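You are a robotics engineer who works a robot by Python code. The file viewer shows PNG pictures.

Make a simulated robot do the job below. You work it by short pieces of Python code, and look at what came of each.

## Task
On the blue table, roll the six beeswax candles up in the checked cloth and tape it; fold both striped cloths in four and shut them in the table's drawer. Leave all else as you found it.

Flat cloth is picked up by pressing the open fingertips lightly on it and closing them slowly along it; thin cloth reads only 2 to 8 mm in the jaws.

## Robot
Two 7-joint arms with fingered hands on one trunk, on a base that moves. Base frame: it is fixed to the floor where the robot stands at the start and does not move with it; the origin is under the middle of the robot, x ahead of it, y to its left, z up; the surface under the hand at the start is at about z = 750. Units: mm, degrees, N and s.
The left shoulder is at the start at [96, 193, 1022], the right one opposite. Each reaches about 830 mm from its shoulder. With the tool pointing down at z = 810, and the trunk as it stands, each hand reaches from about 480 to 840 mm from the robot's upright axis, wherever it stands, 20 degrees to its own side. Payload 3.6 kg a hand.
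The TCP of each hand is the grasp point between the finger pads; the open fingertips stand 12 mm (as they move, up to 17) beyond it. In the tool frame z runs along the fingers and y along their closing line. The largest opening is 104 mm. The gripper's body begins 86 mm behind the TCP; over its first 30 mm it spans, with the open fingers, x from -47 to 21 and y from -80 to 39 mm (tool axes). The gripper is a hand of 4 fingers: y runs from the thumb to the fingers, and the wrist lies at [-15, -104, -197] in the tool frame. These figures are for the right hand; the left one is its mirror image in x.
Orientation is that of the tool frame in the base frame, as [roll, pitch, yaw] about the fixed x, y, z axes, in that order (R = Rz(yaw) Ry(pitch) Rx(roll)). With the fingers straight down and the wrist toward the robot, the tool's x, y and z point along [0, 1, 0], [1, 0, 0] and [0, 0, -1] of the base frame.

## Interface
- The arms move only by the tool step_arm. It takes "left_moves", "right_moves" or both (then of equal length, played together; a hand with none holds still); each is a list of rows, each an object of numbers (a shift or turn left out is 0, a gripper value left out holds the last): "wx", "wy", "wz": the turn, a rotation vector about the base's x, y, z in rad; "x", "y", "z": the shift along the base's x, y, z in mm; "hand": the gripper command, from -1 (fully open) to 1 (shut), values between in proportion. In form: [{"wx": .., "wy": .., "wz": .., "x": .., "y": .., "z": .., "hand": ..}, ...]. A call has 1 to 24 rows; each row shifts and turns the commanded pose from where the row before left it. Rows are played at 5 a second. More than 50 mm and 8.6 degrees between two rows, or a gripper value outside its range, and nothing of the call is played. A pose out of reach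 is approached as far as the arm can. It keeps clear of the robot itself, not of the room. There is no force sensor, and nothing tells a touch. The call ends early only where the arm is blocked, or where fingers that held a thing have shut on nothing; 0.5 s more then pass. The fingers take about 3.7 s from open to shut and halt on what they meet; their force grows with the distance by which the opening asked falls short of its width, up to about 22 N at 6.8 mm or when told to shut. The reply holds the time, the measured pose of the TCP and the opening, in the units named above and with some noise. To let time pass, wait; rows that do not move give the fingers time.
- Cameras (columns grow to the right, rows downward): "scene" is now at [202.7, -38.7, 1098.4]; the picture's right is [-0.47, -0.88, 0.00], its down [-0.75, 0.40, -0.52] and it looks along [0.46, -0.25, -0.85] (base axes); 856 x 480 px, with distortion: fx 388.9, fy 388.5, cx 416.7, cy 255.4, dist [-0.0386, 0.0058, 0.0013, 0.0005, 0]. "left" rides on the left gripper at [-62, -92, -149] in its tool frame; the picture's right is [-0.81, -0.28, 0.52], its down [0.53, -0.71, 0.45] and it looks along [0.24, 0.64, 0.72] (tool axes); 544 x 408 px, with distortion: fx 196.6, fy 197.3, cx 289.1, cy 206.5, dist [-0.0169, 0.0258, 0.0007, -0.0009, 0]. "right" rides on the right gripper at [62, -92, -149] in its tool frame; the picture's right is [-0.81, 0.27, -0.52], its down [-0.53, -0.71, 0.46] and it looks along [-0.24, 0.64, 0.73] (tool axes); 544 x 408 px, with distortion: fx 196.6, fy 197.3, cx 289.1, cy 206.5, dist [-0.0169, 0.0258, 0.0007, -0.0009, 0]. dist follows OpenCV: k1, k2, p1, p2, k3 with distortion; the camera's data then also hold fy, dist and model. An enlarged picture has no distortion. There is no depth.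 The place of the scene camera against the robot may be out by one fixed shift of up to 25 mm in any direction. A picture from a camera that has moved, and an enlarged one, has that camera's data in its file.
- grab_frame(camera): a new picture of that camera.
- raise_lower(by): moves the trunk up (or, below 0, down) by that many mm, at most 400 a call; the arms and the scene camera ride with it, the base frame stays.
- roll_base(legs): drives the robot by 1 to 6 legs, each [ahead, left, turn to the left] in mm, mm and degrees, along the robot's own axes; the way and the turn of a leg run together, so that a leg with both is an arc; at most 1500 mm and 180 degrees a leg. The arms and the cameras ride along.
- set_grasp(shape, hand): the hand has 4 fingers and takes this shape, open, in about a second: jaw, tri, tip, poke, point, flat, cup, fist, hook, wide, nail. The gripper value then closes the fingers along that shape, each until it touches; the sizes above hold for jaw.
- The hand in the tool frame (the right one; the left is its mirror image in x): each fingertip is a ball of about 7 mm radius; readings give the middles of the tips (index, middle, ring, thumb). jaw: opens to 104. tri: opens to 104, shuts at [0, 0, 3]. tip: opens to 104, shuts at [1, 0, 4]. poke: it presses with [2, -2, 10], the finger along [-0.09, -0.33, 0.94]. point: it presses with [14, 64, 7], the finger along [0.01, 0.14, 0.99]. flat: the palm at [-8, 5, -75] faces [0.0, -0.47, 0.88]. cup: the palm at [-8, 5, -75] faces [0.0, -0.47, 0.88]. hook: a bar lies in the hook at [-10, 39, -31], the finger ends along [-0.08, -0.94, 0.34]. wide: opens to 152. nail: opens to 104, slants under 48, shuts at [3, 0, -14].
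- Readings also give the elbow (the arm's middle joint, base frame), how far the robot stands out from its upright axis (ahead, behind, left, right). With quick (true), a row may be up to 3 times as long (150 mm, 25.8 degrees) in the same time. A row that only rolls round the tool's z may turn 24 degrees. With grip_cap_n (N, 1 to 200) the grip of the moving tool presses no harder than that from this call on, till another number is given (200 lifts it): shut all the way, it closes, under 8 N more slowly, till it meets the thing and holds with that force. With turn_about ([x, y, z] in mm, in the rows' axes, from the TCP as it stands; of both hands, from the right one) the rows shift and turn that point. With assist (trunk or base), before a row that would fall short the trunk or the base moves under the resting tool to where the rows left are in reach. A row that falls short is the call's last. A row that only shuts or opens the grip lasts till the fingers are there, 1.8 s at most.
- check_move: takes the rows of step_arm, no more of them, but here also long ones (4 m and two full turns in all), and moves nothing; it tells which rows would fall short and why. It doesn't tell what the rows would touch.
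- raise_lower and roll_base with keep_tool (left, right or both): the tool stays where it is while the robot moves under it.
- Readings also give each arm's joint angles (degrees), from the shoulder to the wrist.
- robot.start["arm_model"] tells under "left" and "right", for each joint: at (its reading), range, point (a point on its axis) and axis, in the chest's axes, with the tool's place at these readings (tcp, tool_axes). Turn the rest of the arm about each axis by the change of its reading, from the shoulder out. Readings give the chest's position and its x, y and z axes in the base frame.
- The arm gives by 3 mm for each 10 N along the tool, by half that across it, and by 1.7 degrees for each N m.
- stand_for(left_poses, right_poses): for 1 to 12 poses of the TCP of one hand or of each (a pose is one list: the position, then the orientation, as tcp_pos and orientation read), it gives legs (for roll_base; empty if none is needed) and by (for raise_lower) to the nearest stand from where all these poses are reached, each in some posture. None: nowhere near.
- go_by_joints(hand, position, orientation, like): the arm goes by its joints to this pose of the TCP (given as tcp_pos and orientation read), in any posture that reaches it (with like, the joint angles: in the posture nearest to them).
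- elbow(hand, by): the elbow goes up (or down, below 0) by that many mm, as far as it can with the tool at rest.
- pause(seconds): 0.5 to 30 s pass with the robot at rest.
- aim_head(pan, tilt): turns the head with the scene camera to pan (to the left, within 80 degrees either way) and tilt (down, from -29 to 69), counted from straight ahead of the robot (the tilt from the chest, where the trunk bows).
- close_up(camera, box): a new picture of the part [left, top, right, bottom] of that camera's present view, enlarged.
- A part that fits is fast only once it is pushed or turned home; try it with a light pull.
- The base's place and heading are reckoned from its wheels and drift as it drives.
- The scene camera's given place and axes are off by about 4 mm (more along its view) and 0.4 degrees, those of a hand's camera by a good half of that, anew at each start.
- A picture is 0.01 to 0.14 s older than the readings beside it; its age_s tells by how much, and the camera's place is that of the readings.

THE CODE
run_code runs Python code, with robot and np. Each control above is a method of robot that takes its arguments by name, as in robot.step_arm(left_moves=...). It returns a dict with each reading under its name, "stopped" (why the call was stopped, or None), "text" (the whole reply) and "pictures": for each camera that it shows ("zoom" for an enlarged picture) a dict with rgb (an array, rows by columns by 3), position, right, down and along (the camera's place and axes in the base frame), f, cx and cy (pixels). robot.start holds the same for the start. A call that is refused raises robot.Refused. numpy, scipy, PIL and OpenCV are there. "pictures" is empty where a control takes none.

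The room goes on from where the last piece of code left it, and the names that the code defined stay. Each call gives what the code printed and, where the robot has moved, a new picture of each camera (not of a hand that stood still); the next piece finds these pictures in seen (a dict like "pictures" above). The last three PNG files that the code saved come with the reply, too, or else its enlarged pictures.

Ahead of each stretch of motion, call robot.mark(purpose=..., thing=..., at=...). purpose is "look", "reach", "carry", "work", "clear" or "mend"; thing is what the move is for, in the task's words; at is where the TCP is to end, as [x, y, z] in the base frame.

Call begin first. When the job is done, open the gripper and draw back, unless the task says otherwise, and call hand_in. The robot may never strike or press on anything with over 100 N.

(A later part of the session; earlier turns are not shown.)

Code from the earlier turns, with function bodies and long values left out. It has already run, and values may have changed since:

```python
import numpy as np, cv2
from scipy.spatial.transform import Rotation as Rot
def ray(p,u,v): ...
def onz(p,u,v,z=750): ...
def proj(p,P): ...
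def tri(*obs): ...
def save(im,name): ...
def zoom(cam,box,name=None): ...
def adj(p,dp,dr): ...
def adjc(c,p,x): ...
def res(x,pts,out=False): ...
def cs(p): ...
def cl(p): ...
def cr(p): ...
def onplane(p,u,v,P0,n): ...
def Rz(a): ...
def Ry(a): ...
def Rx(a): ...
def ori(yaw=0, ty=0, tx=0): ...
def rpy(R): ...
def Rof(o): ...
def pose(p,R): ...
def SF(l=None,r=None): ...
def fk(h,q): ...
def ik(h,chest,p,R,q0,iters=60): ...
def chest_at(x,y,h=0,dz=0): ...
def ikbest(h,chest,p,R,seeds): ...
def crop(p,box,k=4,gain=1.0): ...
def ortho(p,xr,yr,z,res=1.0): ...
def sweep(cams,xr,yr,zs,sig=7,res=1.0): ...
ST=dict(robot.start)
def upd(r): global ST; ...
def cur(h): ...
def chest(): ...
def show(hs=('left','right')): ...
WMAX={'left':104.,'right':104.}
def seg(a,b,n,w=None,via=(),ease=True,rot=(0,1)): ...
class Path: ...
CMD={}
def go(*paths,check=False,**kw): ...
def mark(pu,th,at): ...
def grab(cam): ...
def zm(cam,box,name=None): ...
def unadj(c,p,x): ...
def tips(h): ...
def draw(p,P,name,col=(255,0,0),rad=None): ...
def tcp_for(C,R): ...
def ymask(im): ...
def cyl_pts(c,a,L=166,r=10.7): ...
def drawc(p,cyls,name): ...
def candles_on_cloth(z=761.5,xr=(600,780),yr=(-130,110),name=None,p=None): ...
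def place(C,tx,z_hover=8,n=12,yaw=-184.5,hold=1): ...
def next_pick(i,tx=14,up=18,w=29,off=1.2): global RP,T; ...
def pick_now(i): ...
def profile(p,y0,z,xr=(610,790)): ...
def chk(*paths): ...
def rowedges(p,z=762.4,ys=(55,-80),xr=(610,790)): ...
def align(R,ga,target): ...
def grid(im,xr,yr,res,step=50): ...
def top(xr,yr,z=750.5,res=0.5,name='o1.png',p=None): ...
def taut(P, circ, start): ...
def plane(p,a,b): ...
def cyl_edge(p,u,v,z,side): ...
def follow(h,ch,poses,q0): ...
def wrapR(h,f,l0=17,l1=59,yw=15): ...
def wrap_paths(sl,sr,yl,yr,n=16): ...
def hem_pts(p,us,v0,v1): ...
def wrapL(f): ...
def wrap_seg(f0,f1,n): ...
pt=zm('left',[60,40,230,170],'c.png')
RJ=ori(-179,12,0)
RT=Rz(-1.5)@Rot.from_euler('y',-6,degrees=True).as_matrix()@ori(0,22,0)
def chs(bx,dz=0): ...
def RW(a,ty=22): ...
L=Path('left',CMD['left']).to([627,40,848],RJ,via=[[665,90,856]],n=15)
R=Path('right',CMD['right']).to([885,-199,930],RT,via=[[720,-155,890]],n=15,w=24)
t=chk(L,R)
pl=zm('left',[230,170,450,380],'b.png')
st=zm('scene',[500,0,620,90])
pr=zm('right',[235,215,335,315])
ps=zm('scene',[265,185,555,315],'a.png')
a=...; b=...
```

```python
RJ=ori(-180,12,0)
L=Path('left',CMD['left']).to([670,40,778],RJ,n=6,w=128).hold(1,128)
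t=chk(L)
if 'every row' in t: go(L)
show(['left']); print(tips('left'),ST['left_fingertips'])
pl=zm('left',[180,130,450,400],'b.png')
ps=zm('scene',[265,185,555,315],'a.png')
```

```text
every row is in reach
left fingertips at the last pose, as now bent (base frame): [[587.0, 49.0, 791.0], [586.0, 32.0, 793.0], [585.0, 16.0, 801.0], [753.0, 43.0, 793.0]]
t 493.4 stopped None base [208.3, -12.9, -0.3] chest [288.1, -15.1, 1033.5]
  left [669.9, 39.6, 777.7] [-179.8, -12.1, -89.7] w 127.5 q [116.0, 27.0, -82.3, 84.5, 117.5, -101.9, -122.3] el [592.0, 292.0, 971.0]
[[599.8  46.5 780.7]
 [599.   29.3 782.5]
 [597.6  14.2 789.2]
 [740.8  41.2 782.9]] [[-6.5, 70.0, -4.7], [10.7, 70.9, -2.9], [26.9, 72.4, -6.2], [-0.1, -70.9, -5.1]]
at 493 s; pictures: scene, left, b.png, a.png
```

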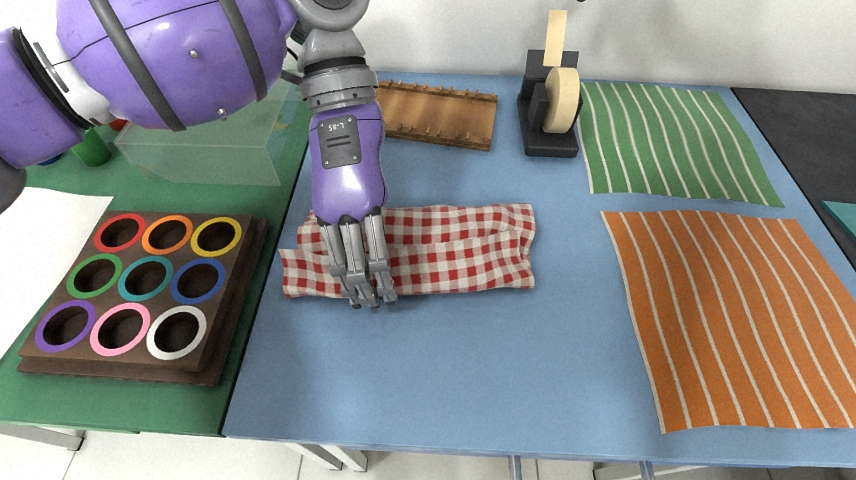

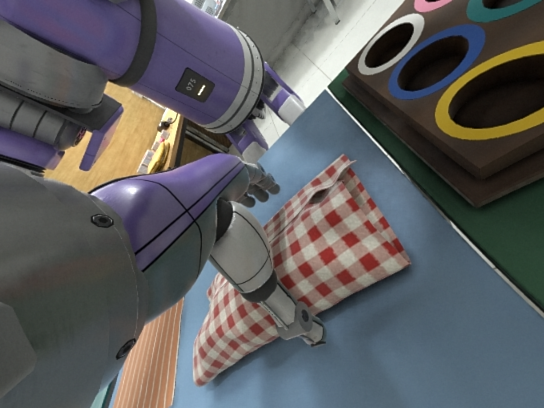

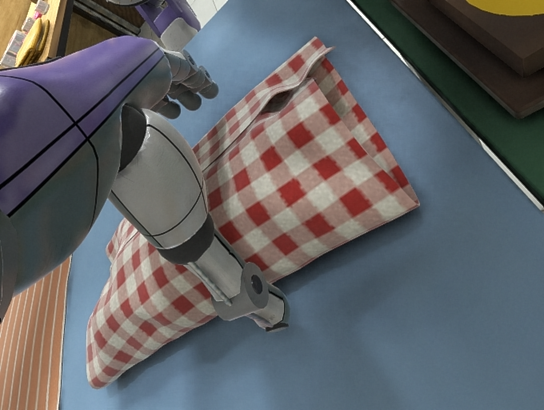

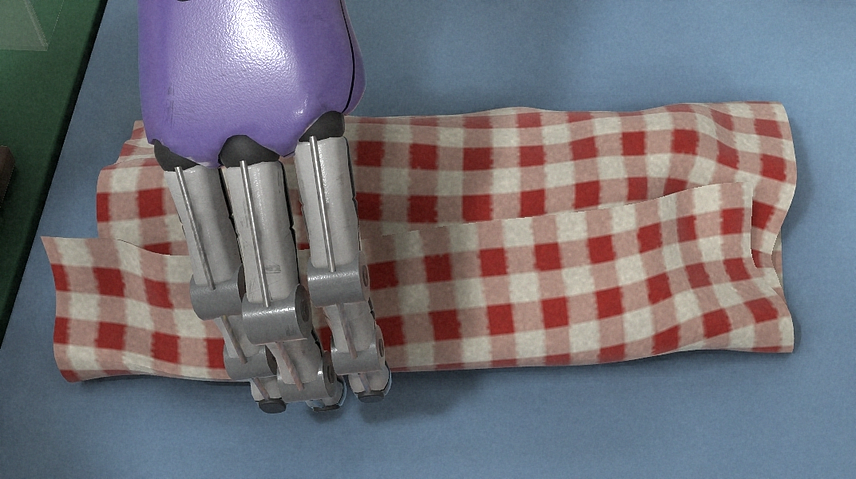

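```python
mark('work','rolled checked cloth',[674.5,40,767])
L=Path('left',CMD['left']).to([670,40,757.8],RJ,n=3,w=128)
for w,x,z in ((123,670.7,758.8),(118,671.4,760.3),(113,672.1,762),(108,672.8,763.6),(103,673.5,765),(98,674.2,766),(93,674.5,766.7),(86,674.5,767)):
    L.add([x,40,z],RJ,w)
L.hold(2,86)
go(L,grip_cap_n=9)
show(['left']); print(tips('left'),ST['left_fingertips'])
pl=zm('left',[180,130,450,400],'b.png')
ps=zm('scene',[265,185,555,315],'a.png')
```

```text
t 496.6 stopped None base [208.3, -12.9, -0.3] chest [288.1, -15.1, 1033.5]
  left [674.0, 39.6, 767.0] [-179.8, -12.2, -89.7] w 88.5 q [114.7, 26.4, -82.2, 82.8, 116.1, -102.0, -123.7] el [592.0, 289.0, 964.0]
[[622.9  44.6 761.7]
 [624.   27.2 765.2]
 [627.6  13.3 773. ]
 [723.1  38.8 763.3]] [[-6.3, 51.1, 3.9], [11.5, 50.1, 4.2], [26.7, 46.5, -0.5], [0.3, -49.1, 4.0]]
at 497 s; pictures: scene, left, b.png, a.png
```

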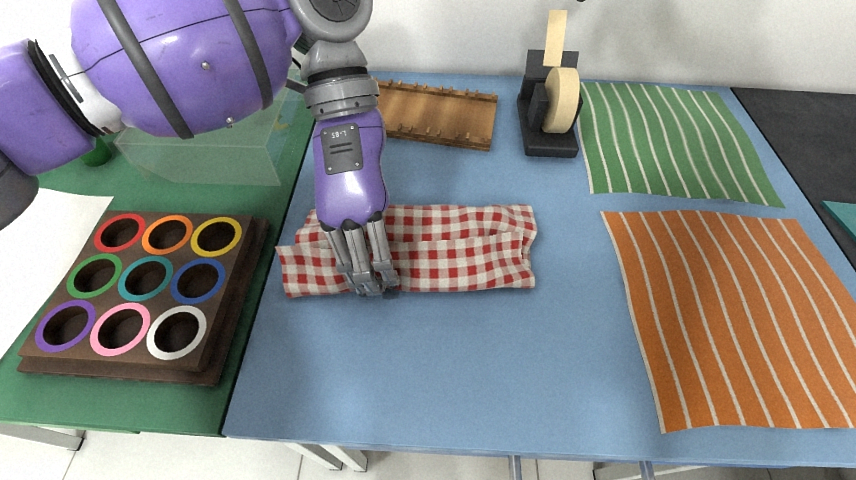

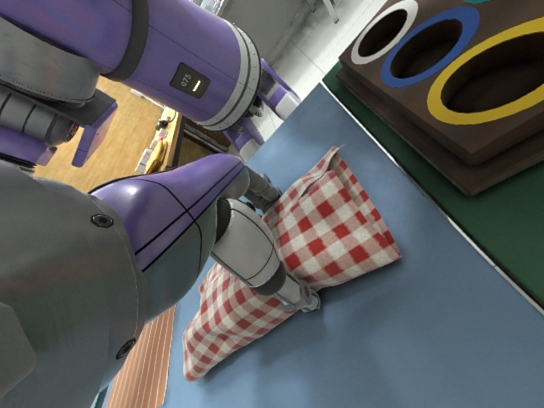

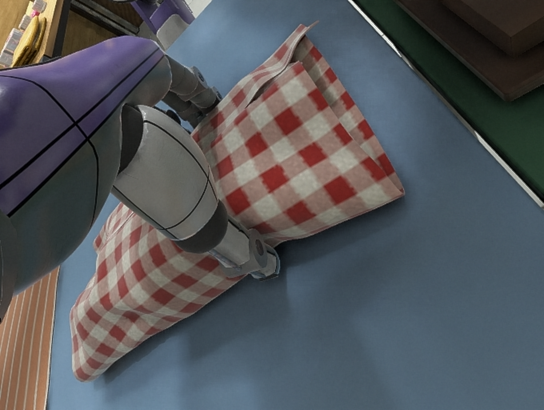

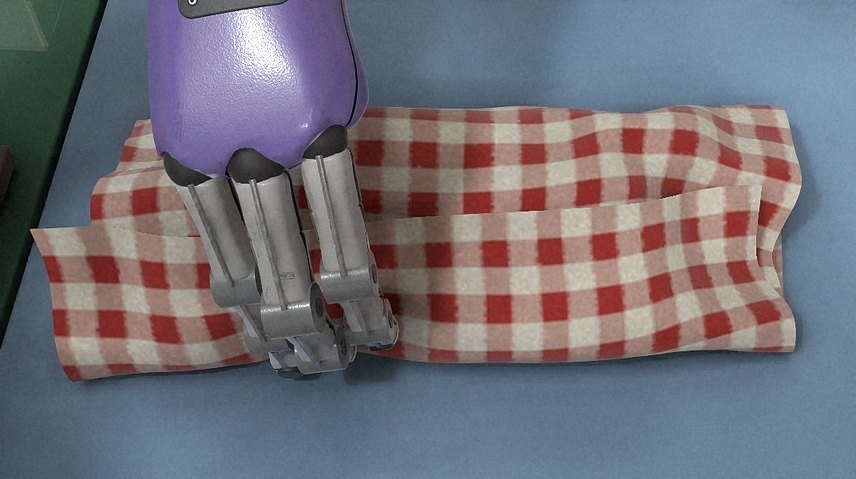

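```python
RT=Rz(-3)@Rot.from_euler('y',-5,degrees=True).as_matrix()@ori(0,22,0)
mark('reach','tape',[980,-203,863])
R=Path('right',CMD['right']).to([980,-203,888],RT,via=[[968,-202,912]],n=5,w=25)
t=chk(R)
if 'every row' in t: go(R)
show(['right']); print(tips('right'))
st=zm('scene',[500,0,620,90]); pr=zm('right',[225,190,345,310])
a=st['rgb']; b=cv2.copyMakeBorder(pr['rgb'],0,a.shape[0]-pr['rgb'].shape[0],0,0,cv2.BORDER_CONSTANT)
save(np.hstack([a,b]),'c.png')
print(proj(pr,[[987.6,-190.4,873.5],[986.6,-214.2,873.5],[945,-188,818.3]]))
```

```text
every row is in reach
right fingertips at the last pose, as now bent (base frame): [[999.0, -203.0, 887.0], [971.0, -228.0, 929.0], [967.0, -246.0, 929.0], [960.0, -201.0, 884.0]]
t 498.2 stopped None base [208.3, -12.9, -0.3] chest [288.1, -15.1, 1033.5]
  right [979.5, -203.1, 888.6] [174.4, -21.9, 89.2] w 24.6 q [125.0, 33.8, -78.0, 55.5, 83.0, -51.2, 30.0] el [578.0, -359.0, 1019.0]
[[ 998.5 -202.8  886.8]
 [ 969.6 -227.4  929.2]
 [ 966.3 -245.4  929. ]
 [ 959.8 -201.   884.2]]
[[233.7 176.6]
 [309.2 202.6]
 [164.1 382. ]]
at 498 s; pictures: scene, right, left, c.png
```

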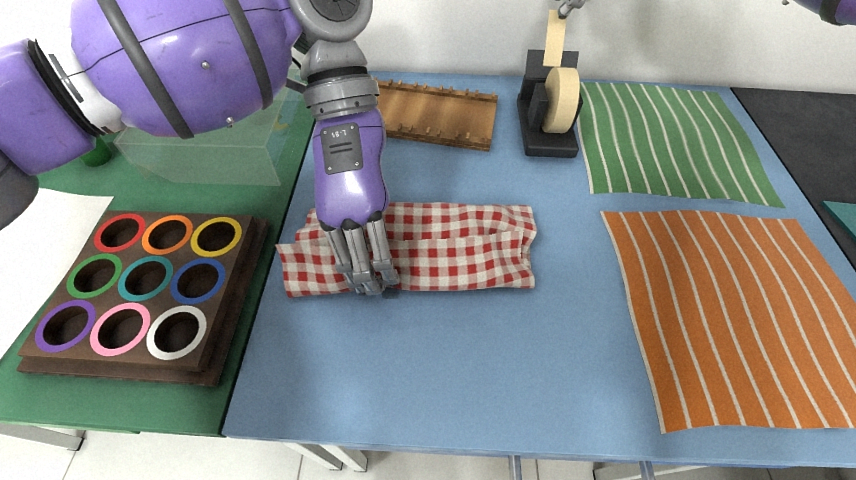

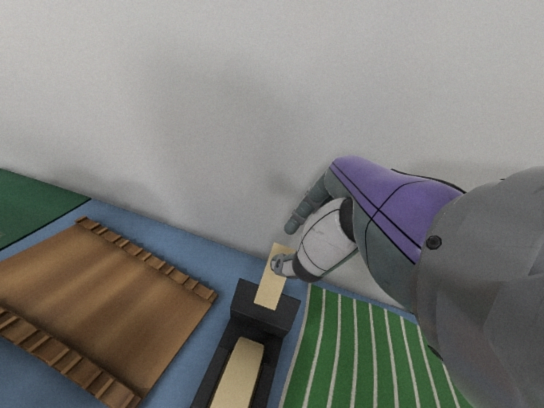

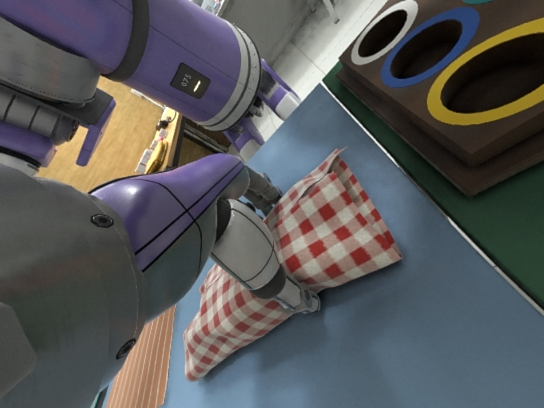

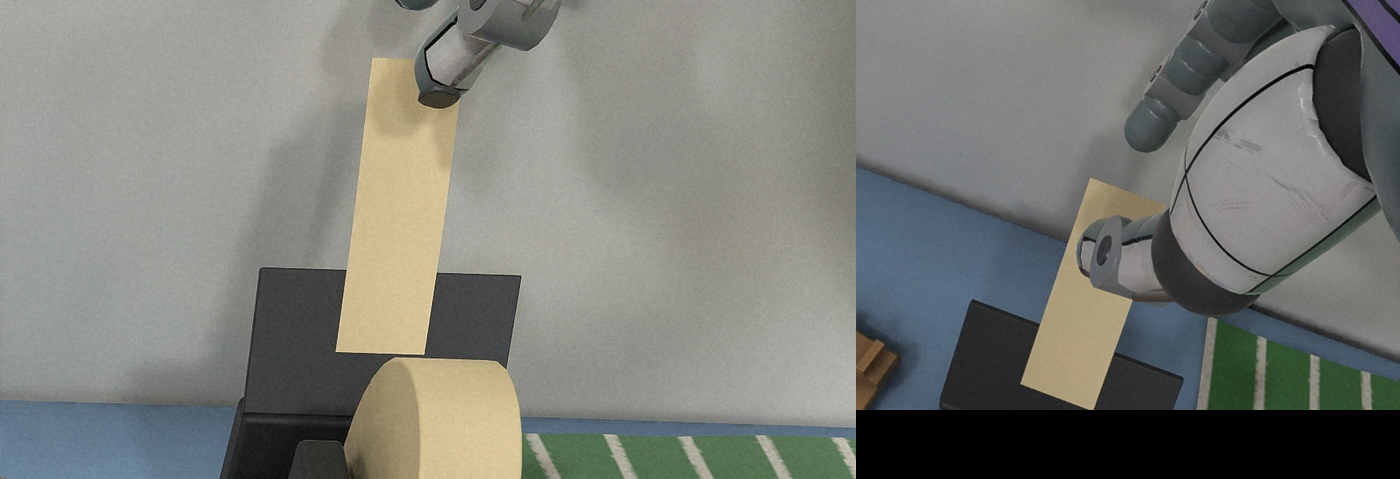

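```python
R=Path('right',CMD['right']).to([980,-203.3,864],RT,n=3,w=25)
for i,w in enumerate((21,16,11,6,2,0)):
    f=(i+1)/6; R.add([980-10.5*min(1,f*1.2),-203.3+0.5*f,864+6*f],RT,w)
R.hold(2,0)
ok=go(R,grip_cap_n=12); show(); print(tips('right'),ST['right_fingertips'])
if not ok: CMD['right']=cur('right')
st=zm('scene',[500,0,620,90]); pr=zm('right',[225,190,345,310])
a=st['rgb']; b=cv2.copyMakeBorder(pr['rgb'],0,a.shape[0]-pr['rgb'].shape[0],0,0,cv2.BORDER_CONSTANT)
save(np.hstack([a,b]),'c.png')
```

```text
t 501.2 stopped None base [208.3, -12.9, -0.3] chest [288.1, -15.1, 1033.5]
  left [673.9, 39.6, 767.2] [-179.8, -12.2, -89.8] w 83.1 q [114.8, 26.4, -82.2, 82.8, 116.2, -102.0, -123.7] el [592.0, 289.0, 964.0]
  right [969.1, -203.0, 870.6] [174.4, -21.9, 89.2] w 0.0 q [122.7, 36.5, -78.1, 60.9, 80.5, -49.7, 33.4] el [570.0, -372.0, 1008.0]
[[ 975.5 -198.4  867.4]
 [ 960.2 -228.9  909.8]
 [ 955.9 -245.3  911. ]
 [ 963.2 -200.3  865.5]] [[3.2, 5.8, 5.3], [-9.5, -4.0, -46.7], [-24.3, -7.3, -54.3], [0.5, -6.5, 5.1]]
at 502 s; pictures: scene, right, c.png
```

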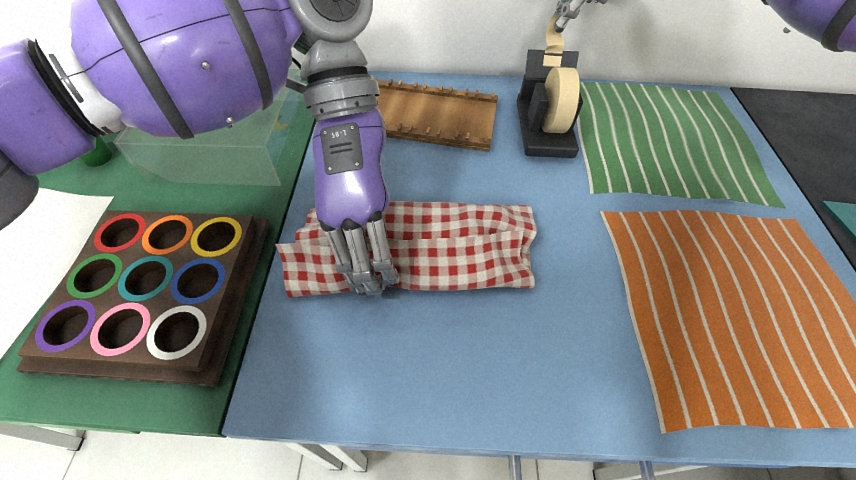

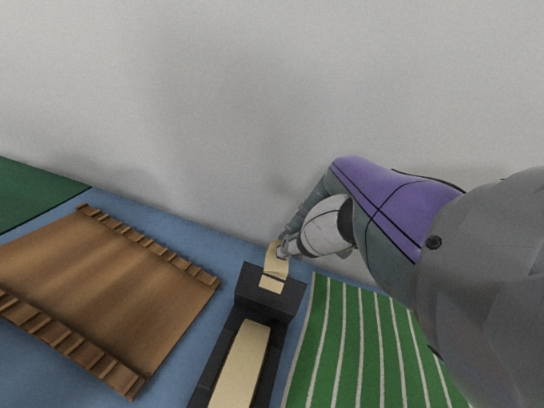

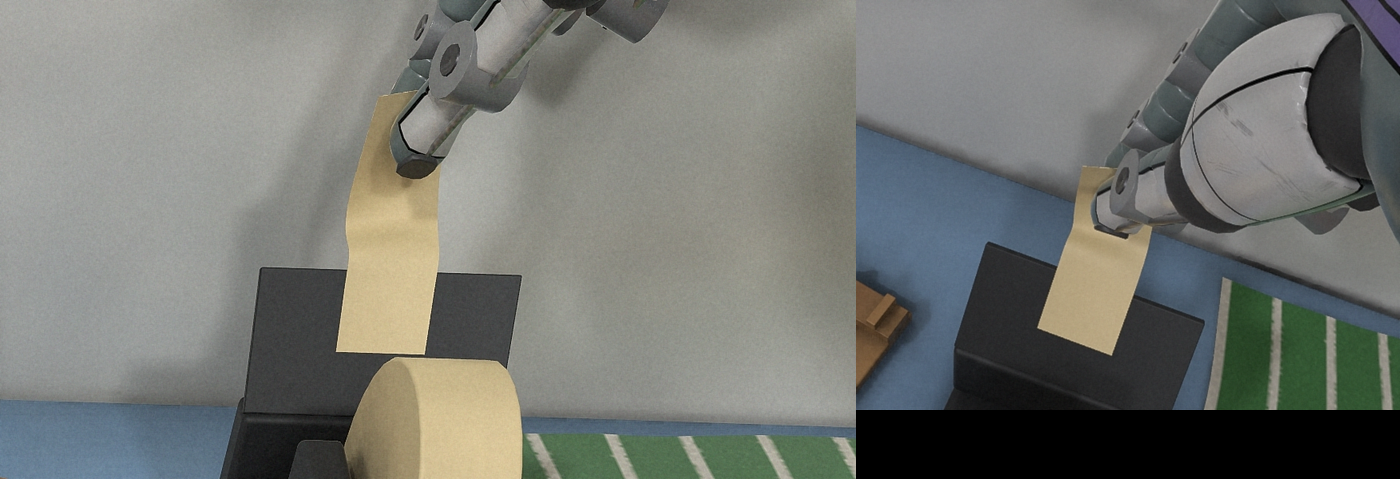

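```python
def tapeview(sbox=[525,0,595,75],rbox=[245,215,325,305],name='c.png'):
    global st,pr
    st=zm('scene',sbox); pr=zm('right',rbox)
    a=st['rgb']; b=cv2.copyMakeBorder(pr['rgb'],0,a.shape[0]-pr['rgb'].shape[0],0,0,cv2.BORDER_CONSTANT)
    save(np.hstack([a,b]),name)
tapeview()
ps=zm('scene',[265,185,555,315],'a.png')
pl=zm('left',[180,130,450,400],'b.png')
```

```text
at 502 s; pictures: c.png, a.png, b.png
```

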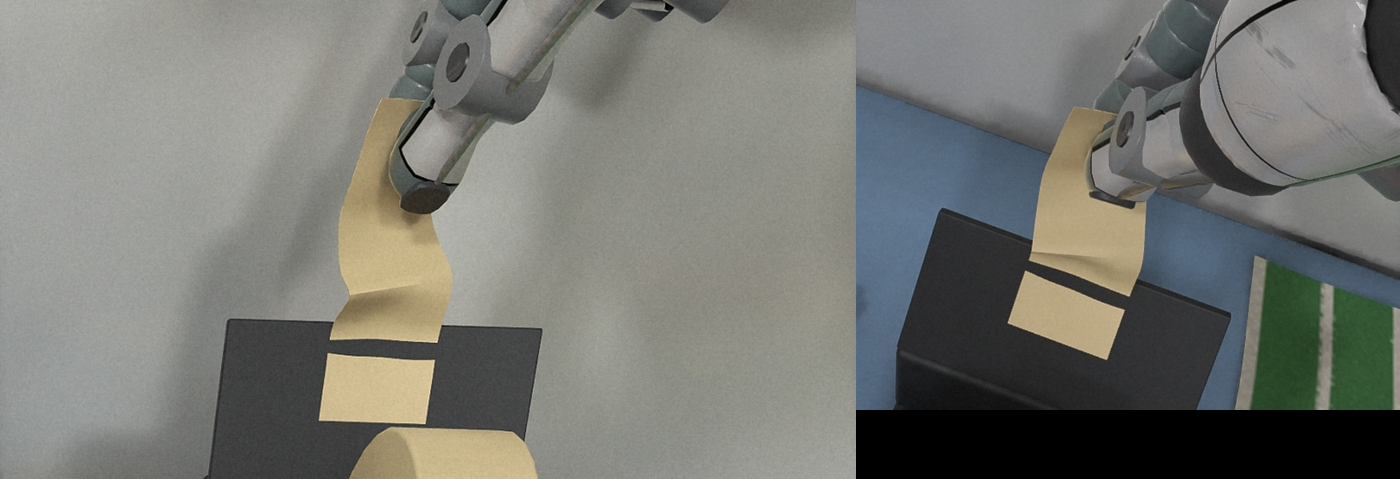

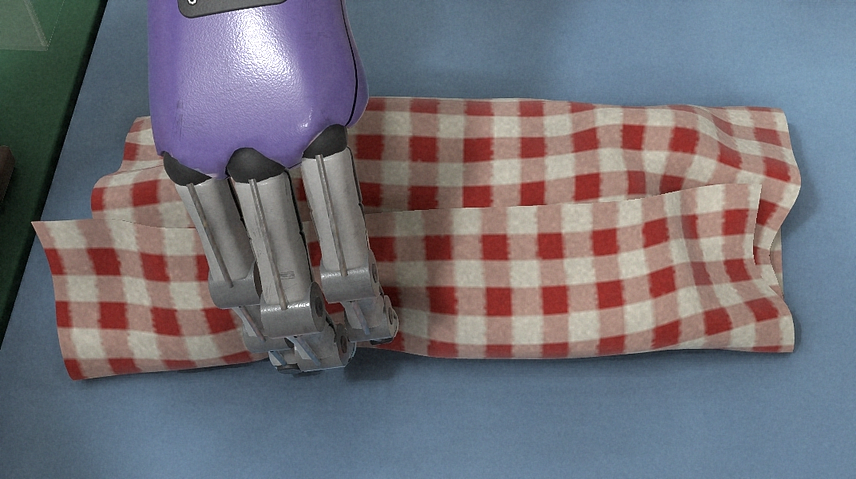

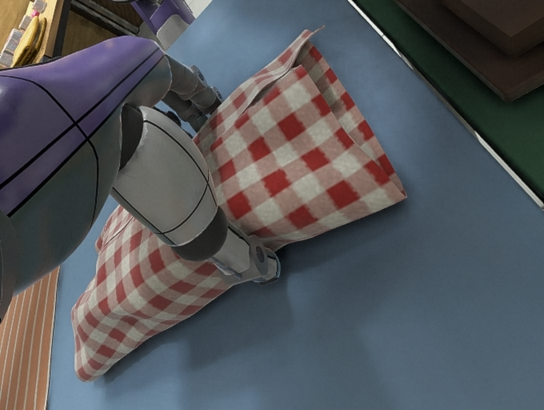

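```python
mark('carry','tape',[700,-25,810])
R=Path('right',CMD['right']).to([952,-202,900],RT,via=[[964,-202.5,883]],n=6,ease=False)
ok=go(R); show(); print(tips('right'),ST['right_fingertips'])
if not ok: CMD['right']=cur('right')
tapeview([515,0,605,90],[235,215,335,325])
```

```text
t 503.9 stopped None base [208.3, -12.9, -0.3] chest [288.0, -15.1, 1033.9]
  left [673.9, 39.6, 767.1] [-179.8, -12.2, -89.8] w 83.1 q [114.7, 26.4, -82.3, 82.7, 116.1, -102.0, -123.8] el [592.0, 289.0, 965.0]
  right [951.6, -202.5, 901.1] [174.5, -21.9, 89.2] w 0.0 q [126.4, 39.9, -79.9, 67.3, 80.7, -52.4, 37.7] el [560.0, -387.0, 1025.0]
[[ 954.7 -199.3  898.8]
 [ 943.5 -232.7  951.1]
 [ 940.9 -249.4  952.7]
 [ 946.  -203.4  896. ]] [[2.2, 2.7, 3.6], [-9.5, -2.1, -58.2], [-24.4, -3.7, -66.1], [-2.8, -6.0, 3.8]]
at 504 s; pictures: scene, right, c.png
```

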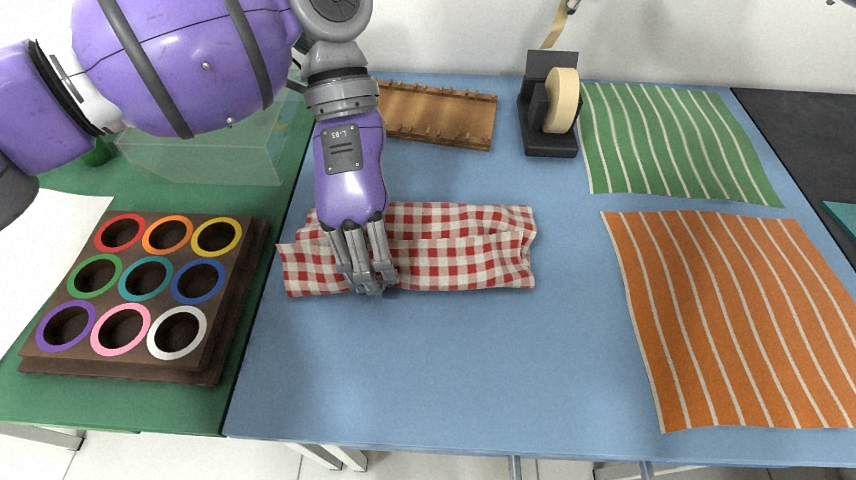

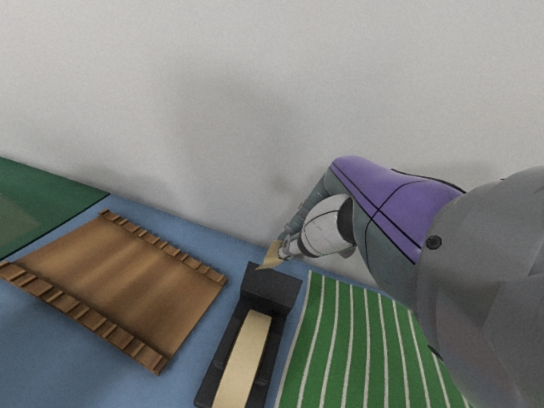

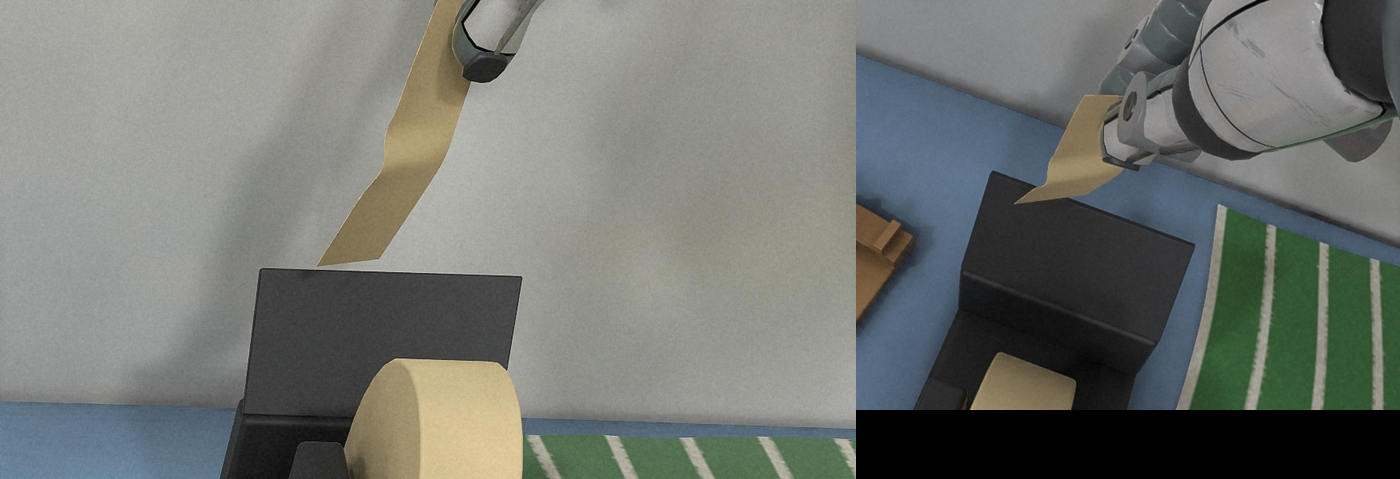

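```python
print(tri((st,317,266),(pr,1014-856,204)),tri((st,380,259),(pr,1085-856,194)))
R=Path('right',CMD['right']).to([720,-45,880],RW(25),via=[[935,-200,925],[860,-170,930]],n=14)
t=chk(R)
if 'every row' in t:
    ok=go(R,grip_cap_n=7)
    if not ok: CMD['right']=cur('right')
show(); print(tips('right'),ST['right_fingertips'])
s=grab('scene'); u,v=proj(s,ST['right_tcp_pos'])[0]
tapeview([u-70,v-25,u+50,v+75],[225,205,335,325])
```

```text
(array([ 946.9, -176.9,  840.7]), [0.3, 0.3]) (array([ 959. , -197.1,  836.5]), [0.1, 0.1])
every row is in reach
right fingertips at the last pose, as now bent (base frame): [[721.0, -42.0, 877.0], [738.0, -75.0, 928.0], [738.0, -93.0, 929.0], [712.0, -47.0, 879.0]]
t 507.3 stopped None base [208.3, -12.9, -0.3] chest [287.8, -15.1, 1034.4]
  left [673.9, 39.6, 767.3] [-179.8, -12.2, -89.8] w 82.7 q [114.6, 26.4, -82.3, 82.7, 116.1, -102.0, -123.8] el [592.0, 289.0, 965.0]
  right [719.1, -45.3, 881.0] [-153.3, -19.8, 80.3] w 0.0 q [130.1, 39.2, -82.7, 106.0, 89.4, -76.9, 78.9] el [562.0, -384.0, 1041.0]
[[719.1 -41.6 876.8]
 [739.  -75.8 928.6]
 [737.8 -92.6 929.9]
 [712.9 -51.2 877.4]] [[2.0, 1.8, 4.9], [-9.0, -2.1, -59.2], [-24.4, -3.7, -66.1], [-7.7, -4.1, 3.2]]
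at 507 s; pictures: scene, right, c.png
```

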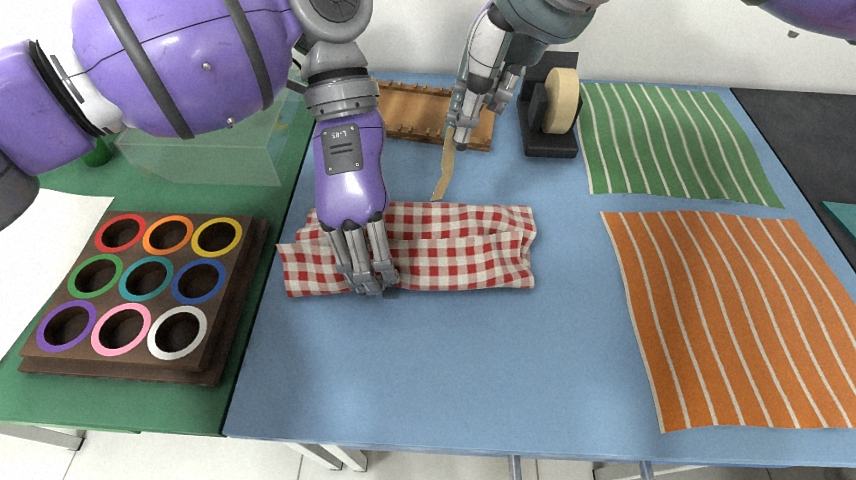

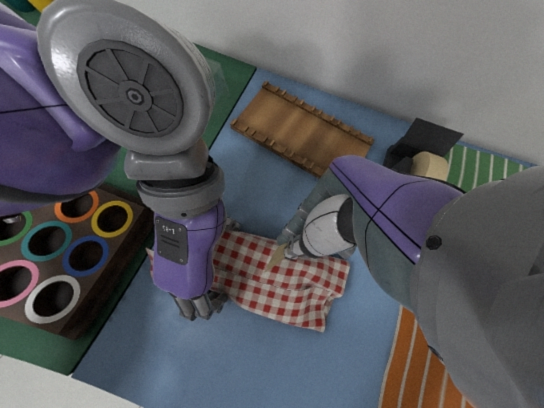

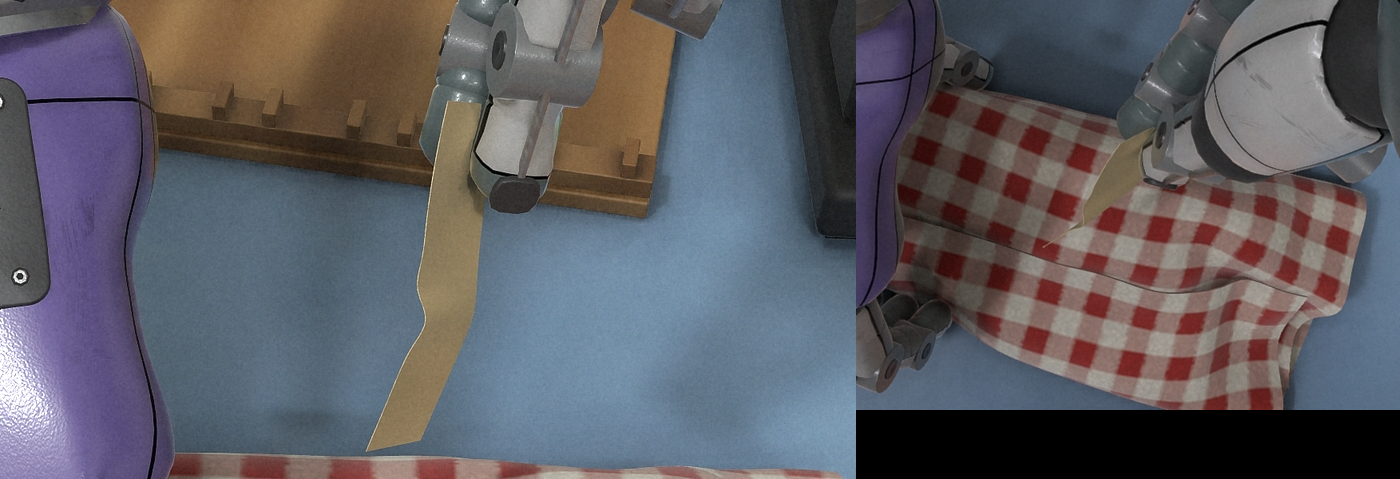

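```python
e1,_=tri((st,367,450),(pr,1042-856,247)); print('corner L',e1,_)
for uv in [(1083,222),(1070,230),(1060,236)]:
    print(uv,tri((st,422,440),(pr,uv[0]-856,uv[1])))
tp=tips('right'); pin=(tp[0]+tp[3])/2; print('pinch',pin)
# other corner: on its scene ray at 24 mm from e1
o,dv=ray(st,422,440)
ts=np.linspace(300,500,2001); Pp=o+ts[:,None]*dv/np.linalg.norm(dv); dd=np.abs(np.linalg.norm(Pp-e1,axis=1)-24)
idx=[i for i in range(1,2000) if dd[i]<dd[i-1] and dd[i]<dd[i+1]]; print([Pp[i] for i in idx],[proj(pr,Pp[i]) for i in idx])
print('top',tri((st,448,101),(pr,1150-856,128)))
print('kink',tri((st,419,288),(pr,1084-856,205)))
pr2=zm('right',[240,225,330,295],'b.png')
ps=zm('scene',[380,180,500,300],'a.png')
```

```text
corner L [676.2 -24.2 835.4] [0.0, 0.0]
(1083, 222) (array([687. , -34.9, 826.8]), [1.3, 1.3])
(1070, 230) (array([683.3, -33.2, 831.1]), [2.6, 2.6])
(1060, 236) (array([680.6, -31.9, 834.3]), [3.6, 3.6])
pinch [716.  -46.4 877.1]
[array([662.9, -33.7, 852.9]), array([691.5, -36.6, 821.7])] [array([[192.7, 308.5]]), array([[240.4, 212. ]])]
top (array([719.5, -41.8, 886.1]), [2.9, 2.9])
kink (array([694. , -33.8, 862.3]), [0.0, 0.0])
at 507 s; pictures: b.png, a.png
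```

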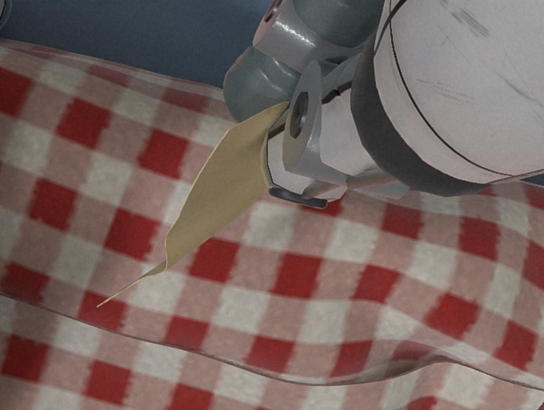

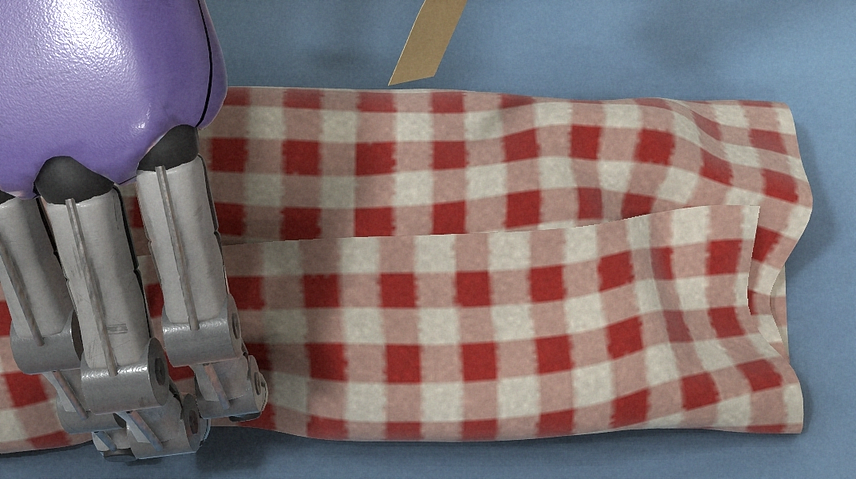

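```python
def samp(p,X):
    uv=proj(p,X).astype(np.float32); g=p['rgb'].astype(np.float32); g=g[...,1]/(g[...,0]+8)
    return cv2.remap(g,uv[:,0].reshape(-1,1),uv[:,1].reshape(-1,1),cv2.INTER_LINEAR,borderValue=np.nan).ravel()
def height(p1,p2,x,y,zs=np.arange(755,815,0.5),rx=6,ry=14,slopes=(-0.8,-0.4,0,0.4,0.8,1.2)):
    gx,gy=np.meshgrid(np.arange(-rx,rx+.1,1.),np.arange(-ry,ry+.1,1.)); gx=gx.ravel(); gy=gy.ravel(); best=(-2,)
    for sl in slopes:
        for z in zs:
            X=np.c_[x+gx,y+gy,z+sl*gx]; a=samp(p1,X); b=samp(p2,X)
            if np.isnan(a).any() or np.isnan(b).any(): continue
            c=np.corrcoef(a,b)[0,1]
            if c>best[0]: best=(round(float(c),2),float(z),sl)
    return best
pr3=zm('right',[225,220,360,335]); ps=zm('scene',[380,180,540,300])
for y in (-25,-55):
    print(y,[(x,height(ps,pr3,x,y)) for x in range(630,712,8)])
save(pr3['rgb'],'b.png'); save(ps['rgb'],'a.png')
```

```text
-25 [(630, (0.91, 771.0, 0.8)), (638, (0.96, 774.0, 0.4)), (646, (0.87, 777.0, 0.4)), (654, (0.97, 778.5, 0.4)), (662, (0.95, 782.5, 0.8)), (670, (0.95, 788.0, 0.4)), (678, (0.92, 790.5, 0)), (686, (0.96, 791.5, 0)), (694, (0.96, 794.0, 0.4)), (702, (0.88, 768.0, -0.4)), (710, (0.88, 771.0, -0.4))]
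-55 [(630, (0.87, 771.5, 0)), (638, (0.97, 772.5, 0.4)), (646, (0.96, 774.0, 0)), (654, (0.99, 776.5, 0.4)), (662, (0.99, 780.5, 0.8)), (670, (0.98, 786.0, 0.8)), (678, (0.98, 791.5, 0.4)), (686, (0.99, 793.0, 0)), (694, (0.98, 793.5, 0)), (702, (0.7, 791.0, -0.4)), (710, (0.68, 778.0, -0.8))]
at 507 s; pictures: b.png, a.png
```

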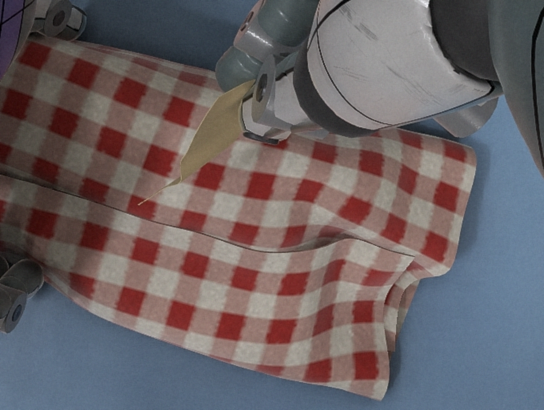

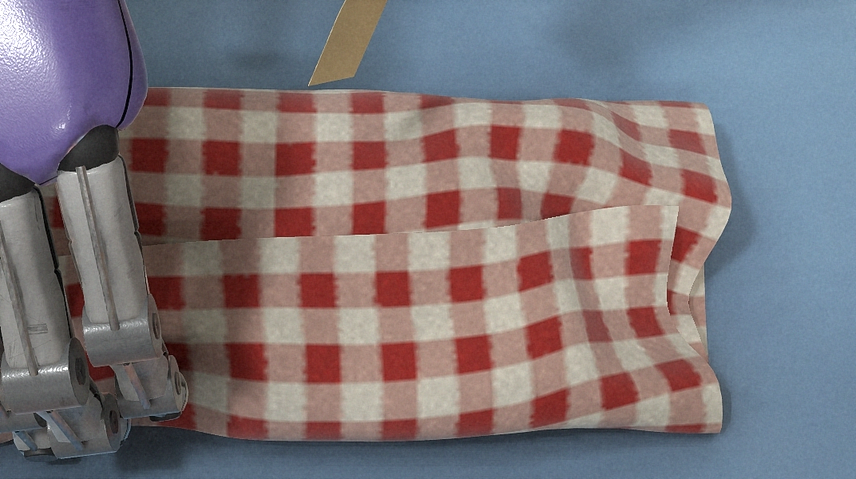

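```python
pR,RRn=cur('right')
d0=np.array([683.9,-30.4,828.6])-pin; LEN=np.linalg.norm(d0); d0/=LEN
n0=np.array([0.57,0.81,-0.10]); n0-=d0*(n0@d0); n0/=np.linalg.norm(n0)
F0=np.c_[d0,n0,np.cross(d0,n0)]; Ft=RRn.T@F0; pin_t=RRn.T@(pin-pR)
print(LEN,Ft,pin_t)
def tapeR(th,sk=12,tw=0):
    F=Rz(sk)@Rot.from_euler('y',-th,degrees=True).as_matrix()@Rz(tw)@np.c_[[0,0,-1],[-1,0,0],np.cross([0,0,-1],[-1,0,0])]
    return F@Ft.T
SR=[((0,5,4),8),((4,17,-20),10),((6,28,-45),11),((6,30,-85),12),((-9,-2,-58),8),((-11,33,-45),10),((-11,30,-85),12),((-24,-4,-66),8),((-28,33,-50),10),((-35,28,-85),12),((0,-5,4),8),((0,-20,-20),11),((0,-45,-50),15),((0,-65,-90),18),((-12,0,-105),35),((-12,-40,-130),35),((-15,-104,-197),62),((62,-92,-149),28)]
SLw=[((-6,50,4),8),((11,50,4),8),((27,47,0),8),((27,55,-24),10),((-6,62,-45),11),((11,62,-45),11),((28,60,-48),11),((30,45,-66),11),((-6,30,-85),12),((11,30,-85),12),((35,28,-85),12),((0,-49,4),8),((0,-60,-25),11),((0,-72,-60),15),((0,-65,-90),18),((12,0,-105),35),((12,-40,-130),35),((15,-104,-197),62)]
def gap(p,R,SL=SLw):
    pl_,Rl_=cur('left'); A=np.array([p+R@np.array(c) for c,r in SR]); B=np.array([pl_+Rl_@np.array(c) for c,r in SL])
    D=np.linalg.norm(A[:,None]-B[None],axis=2)-np.array([r for c,r in SR])[:,None]-np.array([r for c,r in SL])[None]
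    i,j=np.unravel_index(D.argmin(),D.shape); return round(D.min(),1),int(i),int(j)
ch0=chest(); qR=ST['right_joint angles']
for th in (35,45,55,65):
  for tw in (0,-20):
    Rq=tapeR(th,12,tw); p_=np.array([645,-54,791])-Rq@pin_t
    wr=p_+Rq@np.array([-15,-104,-197])
    R=Path('right',CMD['right']).to(p_,Rq,n=22)
    o=follow('right',ch0,[(a,b) for a,b,w in R.pts],qR)
    print(th,tw,'wrist',wr.round(),'err',round(o[-1][0],1),o[-1][1].round(),'gap',gap(p_,Rq),'z',Rq[:,2].round(2),'y',Rq[:,1].round(2))
```

```text
60.351989901878135 [[-0.1  0.8 -0.6]
 [-0.1  0.6  0.8]
 [ 1.   0.2  0.1]] [-2.8 -1.2  4. ]
35 0 wrist [ 643. -144.  998.] err 0.4 [115.  46. -81. 121.  99. -66. -74.] gap (np.float64(25.8), 8, 7) z [ 0.4  0.1 -0.9] y [-0.7  0.7 -0.2]
35 -20 wrist [ 620. -179.  978.] err 0.0 [115.  54. -85. 127.  95. -48. -61.] gap (np.float64(28.4), 8, 7) z [ 0.4  0.2 -0.9] y [-0.5  0.9 -0. ]
45 0 wrist [ 608. -152.  992.] err 0.5 [119.  50. -88. 129.  88. -57. -71.] gap (np.float64(27.2), 8, 6) z [ 0.6  0.2 -0.8] y [-0.7  0.7 -0.3]
45 -20 wrist [ 589. -186.  966.] err 0.0 [121.  58. -96. 133.  82. -37. -57.] gap (np.float64(31.3), 8, 7) z [ 0.6  0.2 -0.8] y [-0.5  0.9 -0.1]
55 0 wrist [ 575. -159.  979.] err 0.0 [125.  53. -98. 136.  74. -47. -64.] gap (np.float64(28.5), 8, 6) z [ 0.7  0.2 -0.7] y [-0.6  0.7 -0.4]
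55 -20 wrist [ 561. -192.  949.] err 0.0 [ 128.   59. -109.  138.   59.  -28.  -44.] gap (np.float64(34.1), 8, 6) z [ 0.7  0.3 -0.7] y [-0.5  0.9 -0.1]
65 0 wrist [ 544. -165.  960.] err 0.0 [ 131.   54. -110.  142.   51.  -40.  -51.] gap (np.float64(30.9), 8, 6) z [ 0.8  0.2 -0.6] y [-0.5  0.7 -0.5]
65 -20 wrist [ 536. -197.  927.] err 0.2 [ 121.   62. -108.  142.   34.  -27.  -33.] gap (np.float64(35.1), 8, 6) z [ 0.8  0.3 -0.6] y [-0.4  0.9 -0.2]
at 507 s; pictures: none, as the robot has not moved
```

```python
Rq=tapeR(58,12,0); dq=Rq@Ft[:,0]
pin1=np.array([700,-35,812])-LEN*dq
R=Path('right',CMD['right']).to(pin1-Rq@pin_t,Rq,n=19,via=[[690,-62,874]])
ends=np.array([a+b@(pin_t+LEN*Ft[:,0]) for a,b,w in R.pts]); print(ends[::2].round()); print([gap(a,b) for a,b,w in R.pts][::2])
t=chk(R)
if 'every row' in t and ends[:,2].min()>808 and min(gap(a,b)[0] for a,b,w in R.pts)>15:
    ok=go(R)
    if not ok: CMD['right']=cur('right')
    show(); print(tips('right'),ST['right_fingertips'])
    tapeview([370,170,530,300],[205,195,335,325])
```

```text
[[685. -37. 825.]
 [686. -51. 819.]
 [688. -63. 814.]
 [691. -71. 810.]
 [693. -75. 806.]
 [697. -74. 804.]
 [699. -69. 804.]
 [701. -60. 805.]
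 [701. -48. 808.]
 [700. -35. 812.]]
[(np.float64(56.9), 3, 17), (np.float64(40.8), 3, 17), (np.float64(31.7), 3, 17), (np.float64(34.2), 3, 17), (np.float64(35.5), 2, 15), (np.float64(29.5), 2, 15), (np.float64(26.4), 5, 15), (np.float64(27.5), 8, 15), (np.float64(32.1), 8, 10), (np.float64(41.8), 8, 10)]
every row is in reach
right fingertips at the last pose, as now bent (base frame): [[645.0, -46.0, 840.0], [607.0, -55.0, 891.0], [610.0, -47.0, 907.0], [653.0, -44.0, 850.0]]
at 507 s; pictures: scene
```

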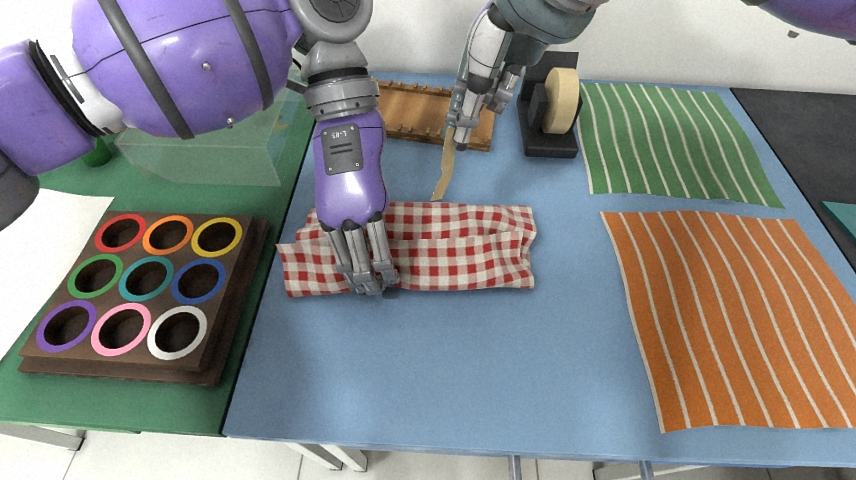

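```python
R=Path('right',CMD['right']).to(pin1-Rq@pin_t,Rq,n=19,via=[[688,-58,892]])
ends=np.array([a+b@(pin_t+LEN*Ft[:,0]) for a,b,w in R.pts]); print(ends[:,2].min(),min(gap(a,b)[0] for a,b,w in R.pts))
t=chk(R)
if 'every row' in t and ends[:,2].min()>808 and min(gap(a,b)[0] for a,b,w in R.pts)>15:
    ok=go(R)
    if not ok: CMD['right']=cur('right')
    show(); print(tips('right'),ST['right_fingertips'])
    tapeview([370,170,530,300],[205,195,335,325])
```

```text
808.1367049621377 27.5
every row is in reach
right fingertips at the last pose, as now bent (base frame): [[645.0, -46.0, 840.0], [607.0, -55.0, 891.0], [610.0, -48.0, 907.0], [653.0, -45.0, 850.0]]
t 511.5 stopped None base [208.3, -12.9, -0.3] chest [287.9, -15.1, 1034.2]
  left [673.9, 39.6, 767.3] [-179.8, -12.2, -89.8] w 82.7 q [114.7, 26.4, -82.3, 82.7, 116.1, -102.0, -123.8] el [592.0, 289.0, 965.0]
  right [645.1, -48.0, 845.5] [-149.1, 39.0, -120.2] w 0.0 q [128.5, 52.3, -90.5, 137.5, 79.0, -52.1, -62.7] el [516.0, -438.0, 1028.0]
[[645.5 -49.6 841.2]
 [607.5 -55.8 891.5]
 [609.5 -48.  906.4]
 [652.7 -44.  850.5]] [[3.6, 0.4, 2.8], [-9.0, -2.1, -59.2], [-24.4, -3.7, -66.1], [-8.8, -3.6, 2.9]]
at 511 s; pictures: scene, right, c.png
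```

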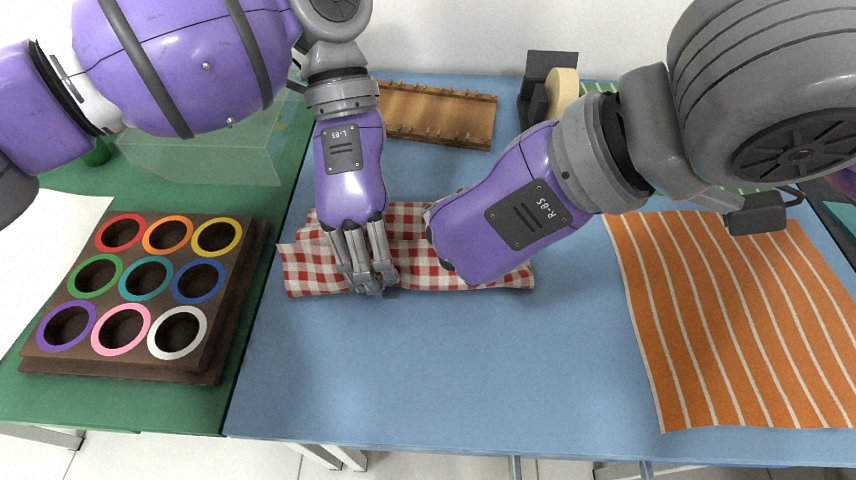

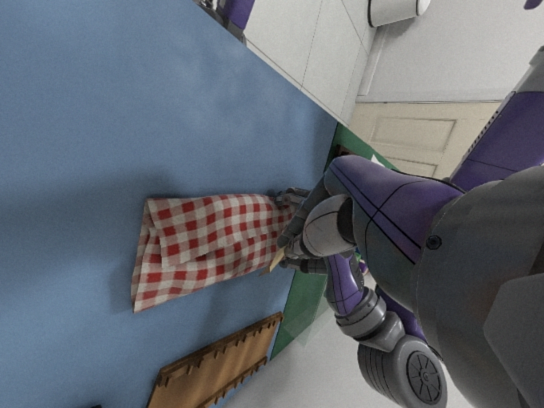

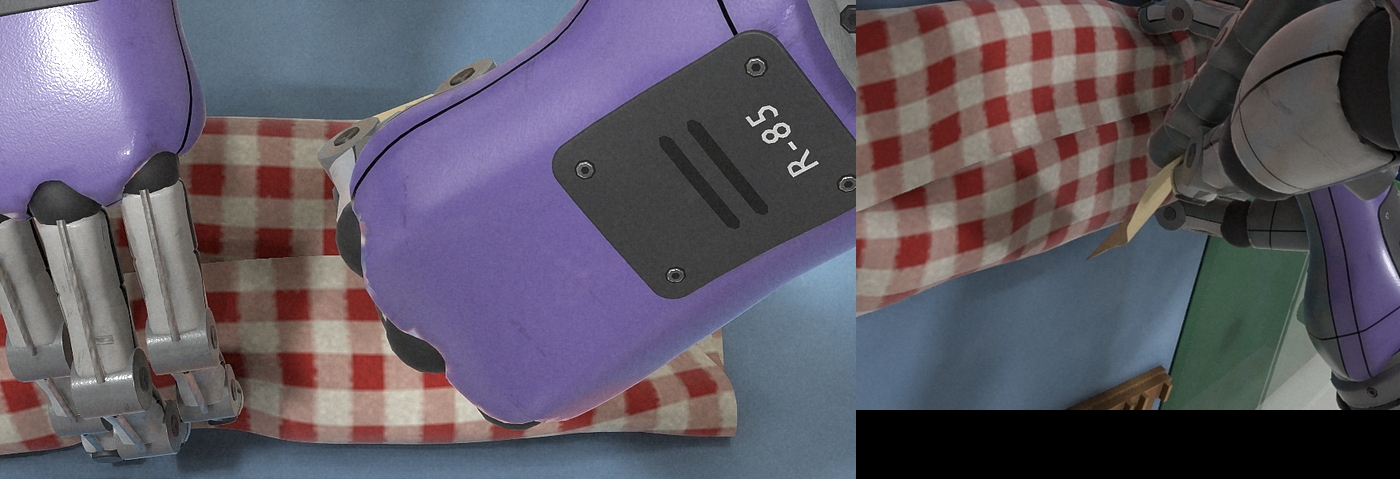

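```python
p_,R_=cur('right')
cs_t=[RRn.T@(np.array(c)-pR) for c in ([676.2,-24.2,835.4],[691.5,-36.6,821.7])]
C=np.array([p_+R_@c for c in cs_t]); print(C)
pr=zm('right',[245,225,315,290]); print(proj(pr,C)); draw(pr,C,'b.png')
l=grab('left'); print(proj(l,C)); 
u,v=proj(l,C).mean(0); pl=zm('left',[u-60,v-60,u+60,v+60]); draw(pl,C,'a.png')
```

```text
[[702.6 -47.  813. ]
 [697.2 -23.6 813.2]]
[[116.6 334.7]
 [216.3 269.5]]
[[191.9 317.5]
 [206.2 298.9]]
at 511 s; pictures: b.png, a.png
```

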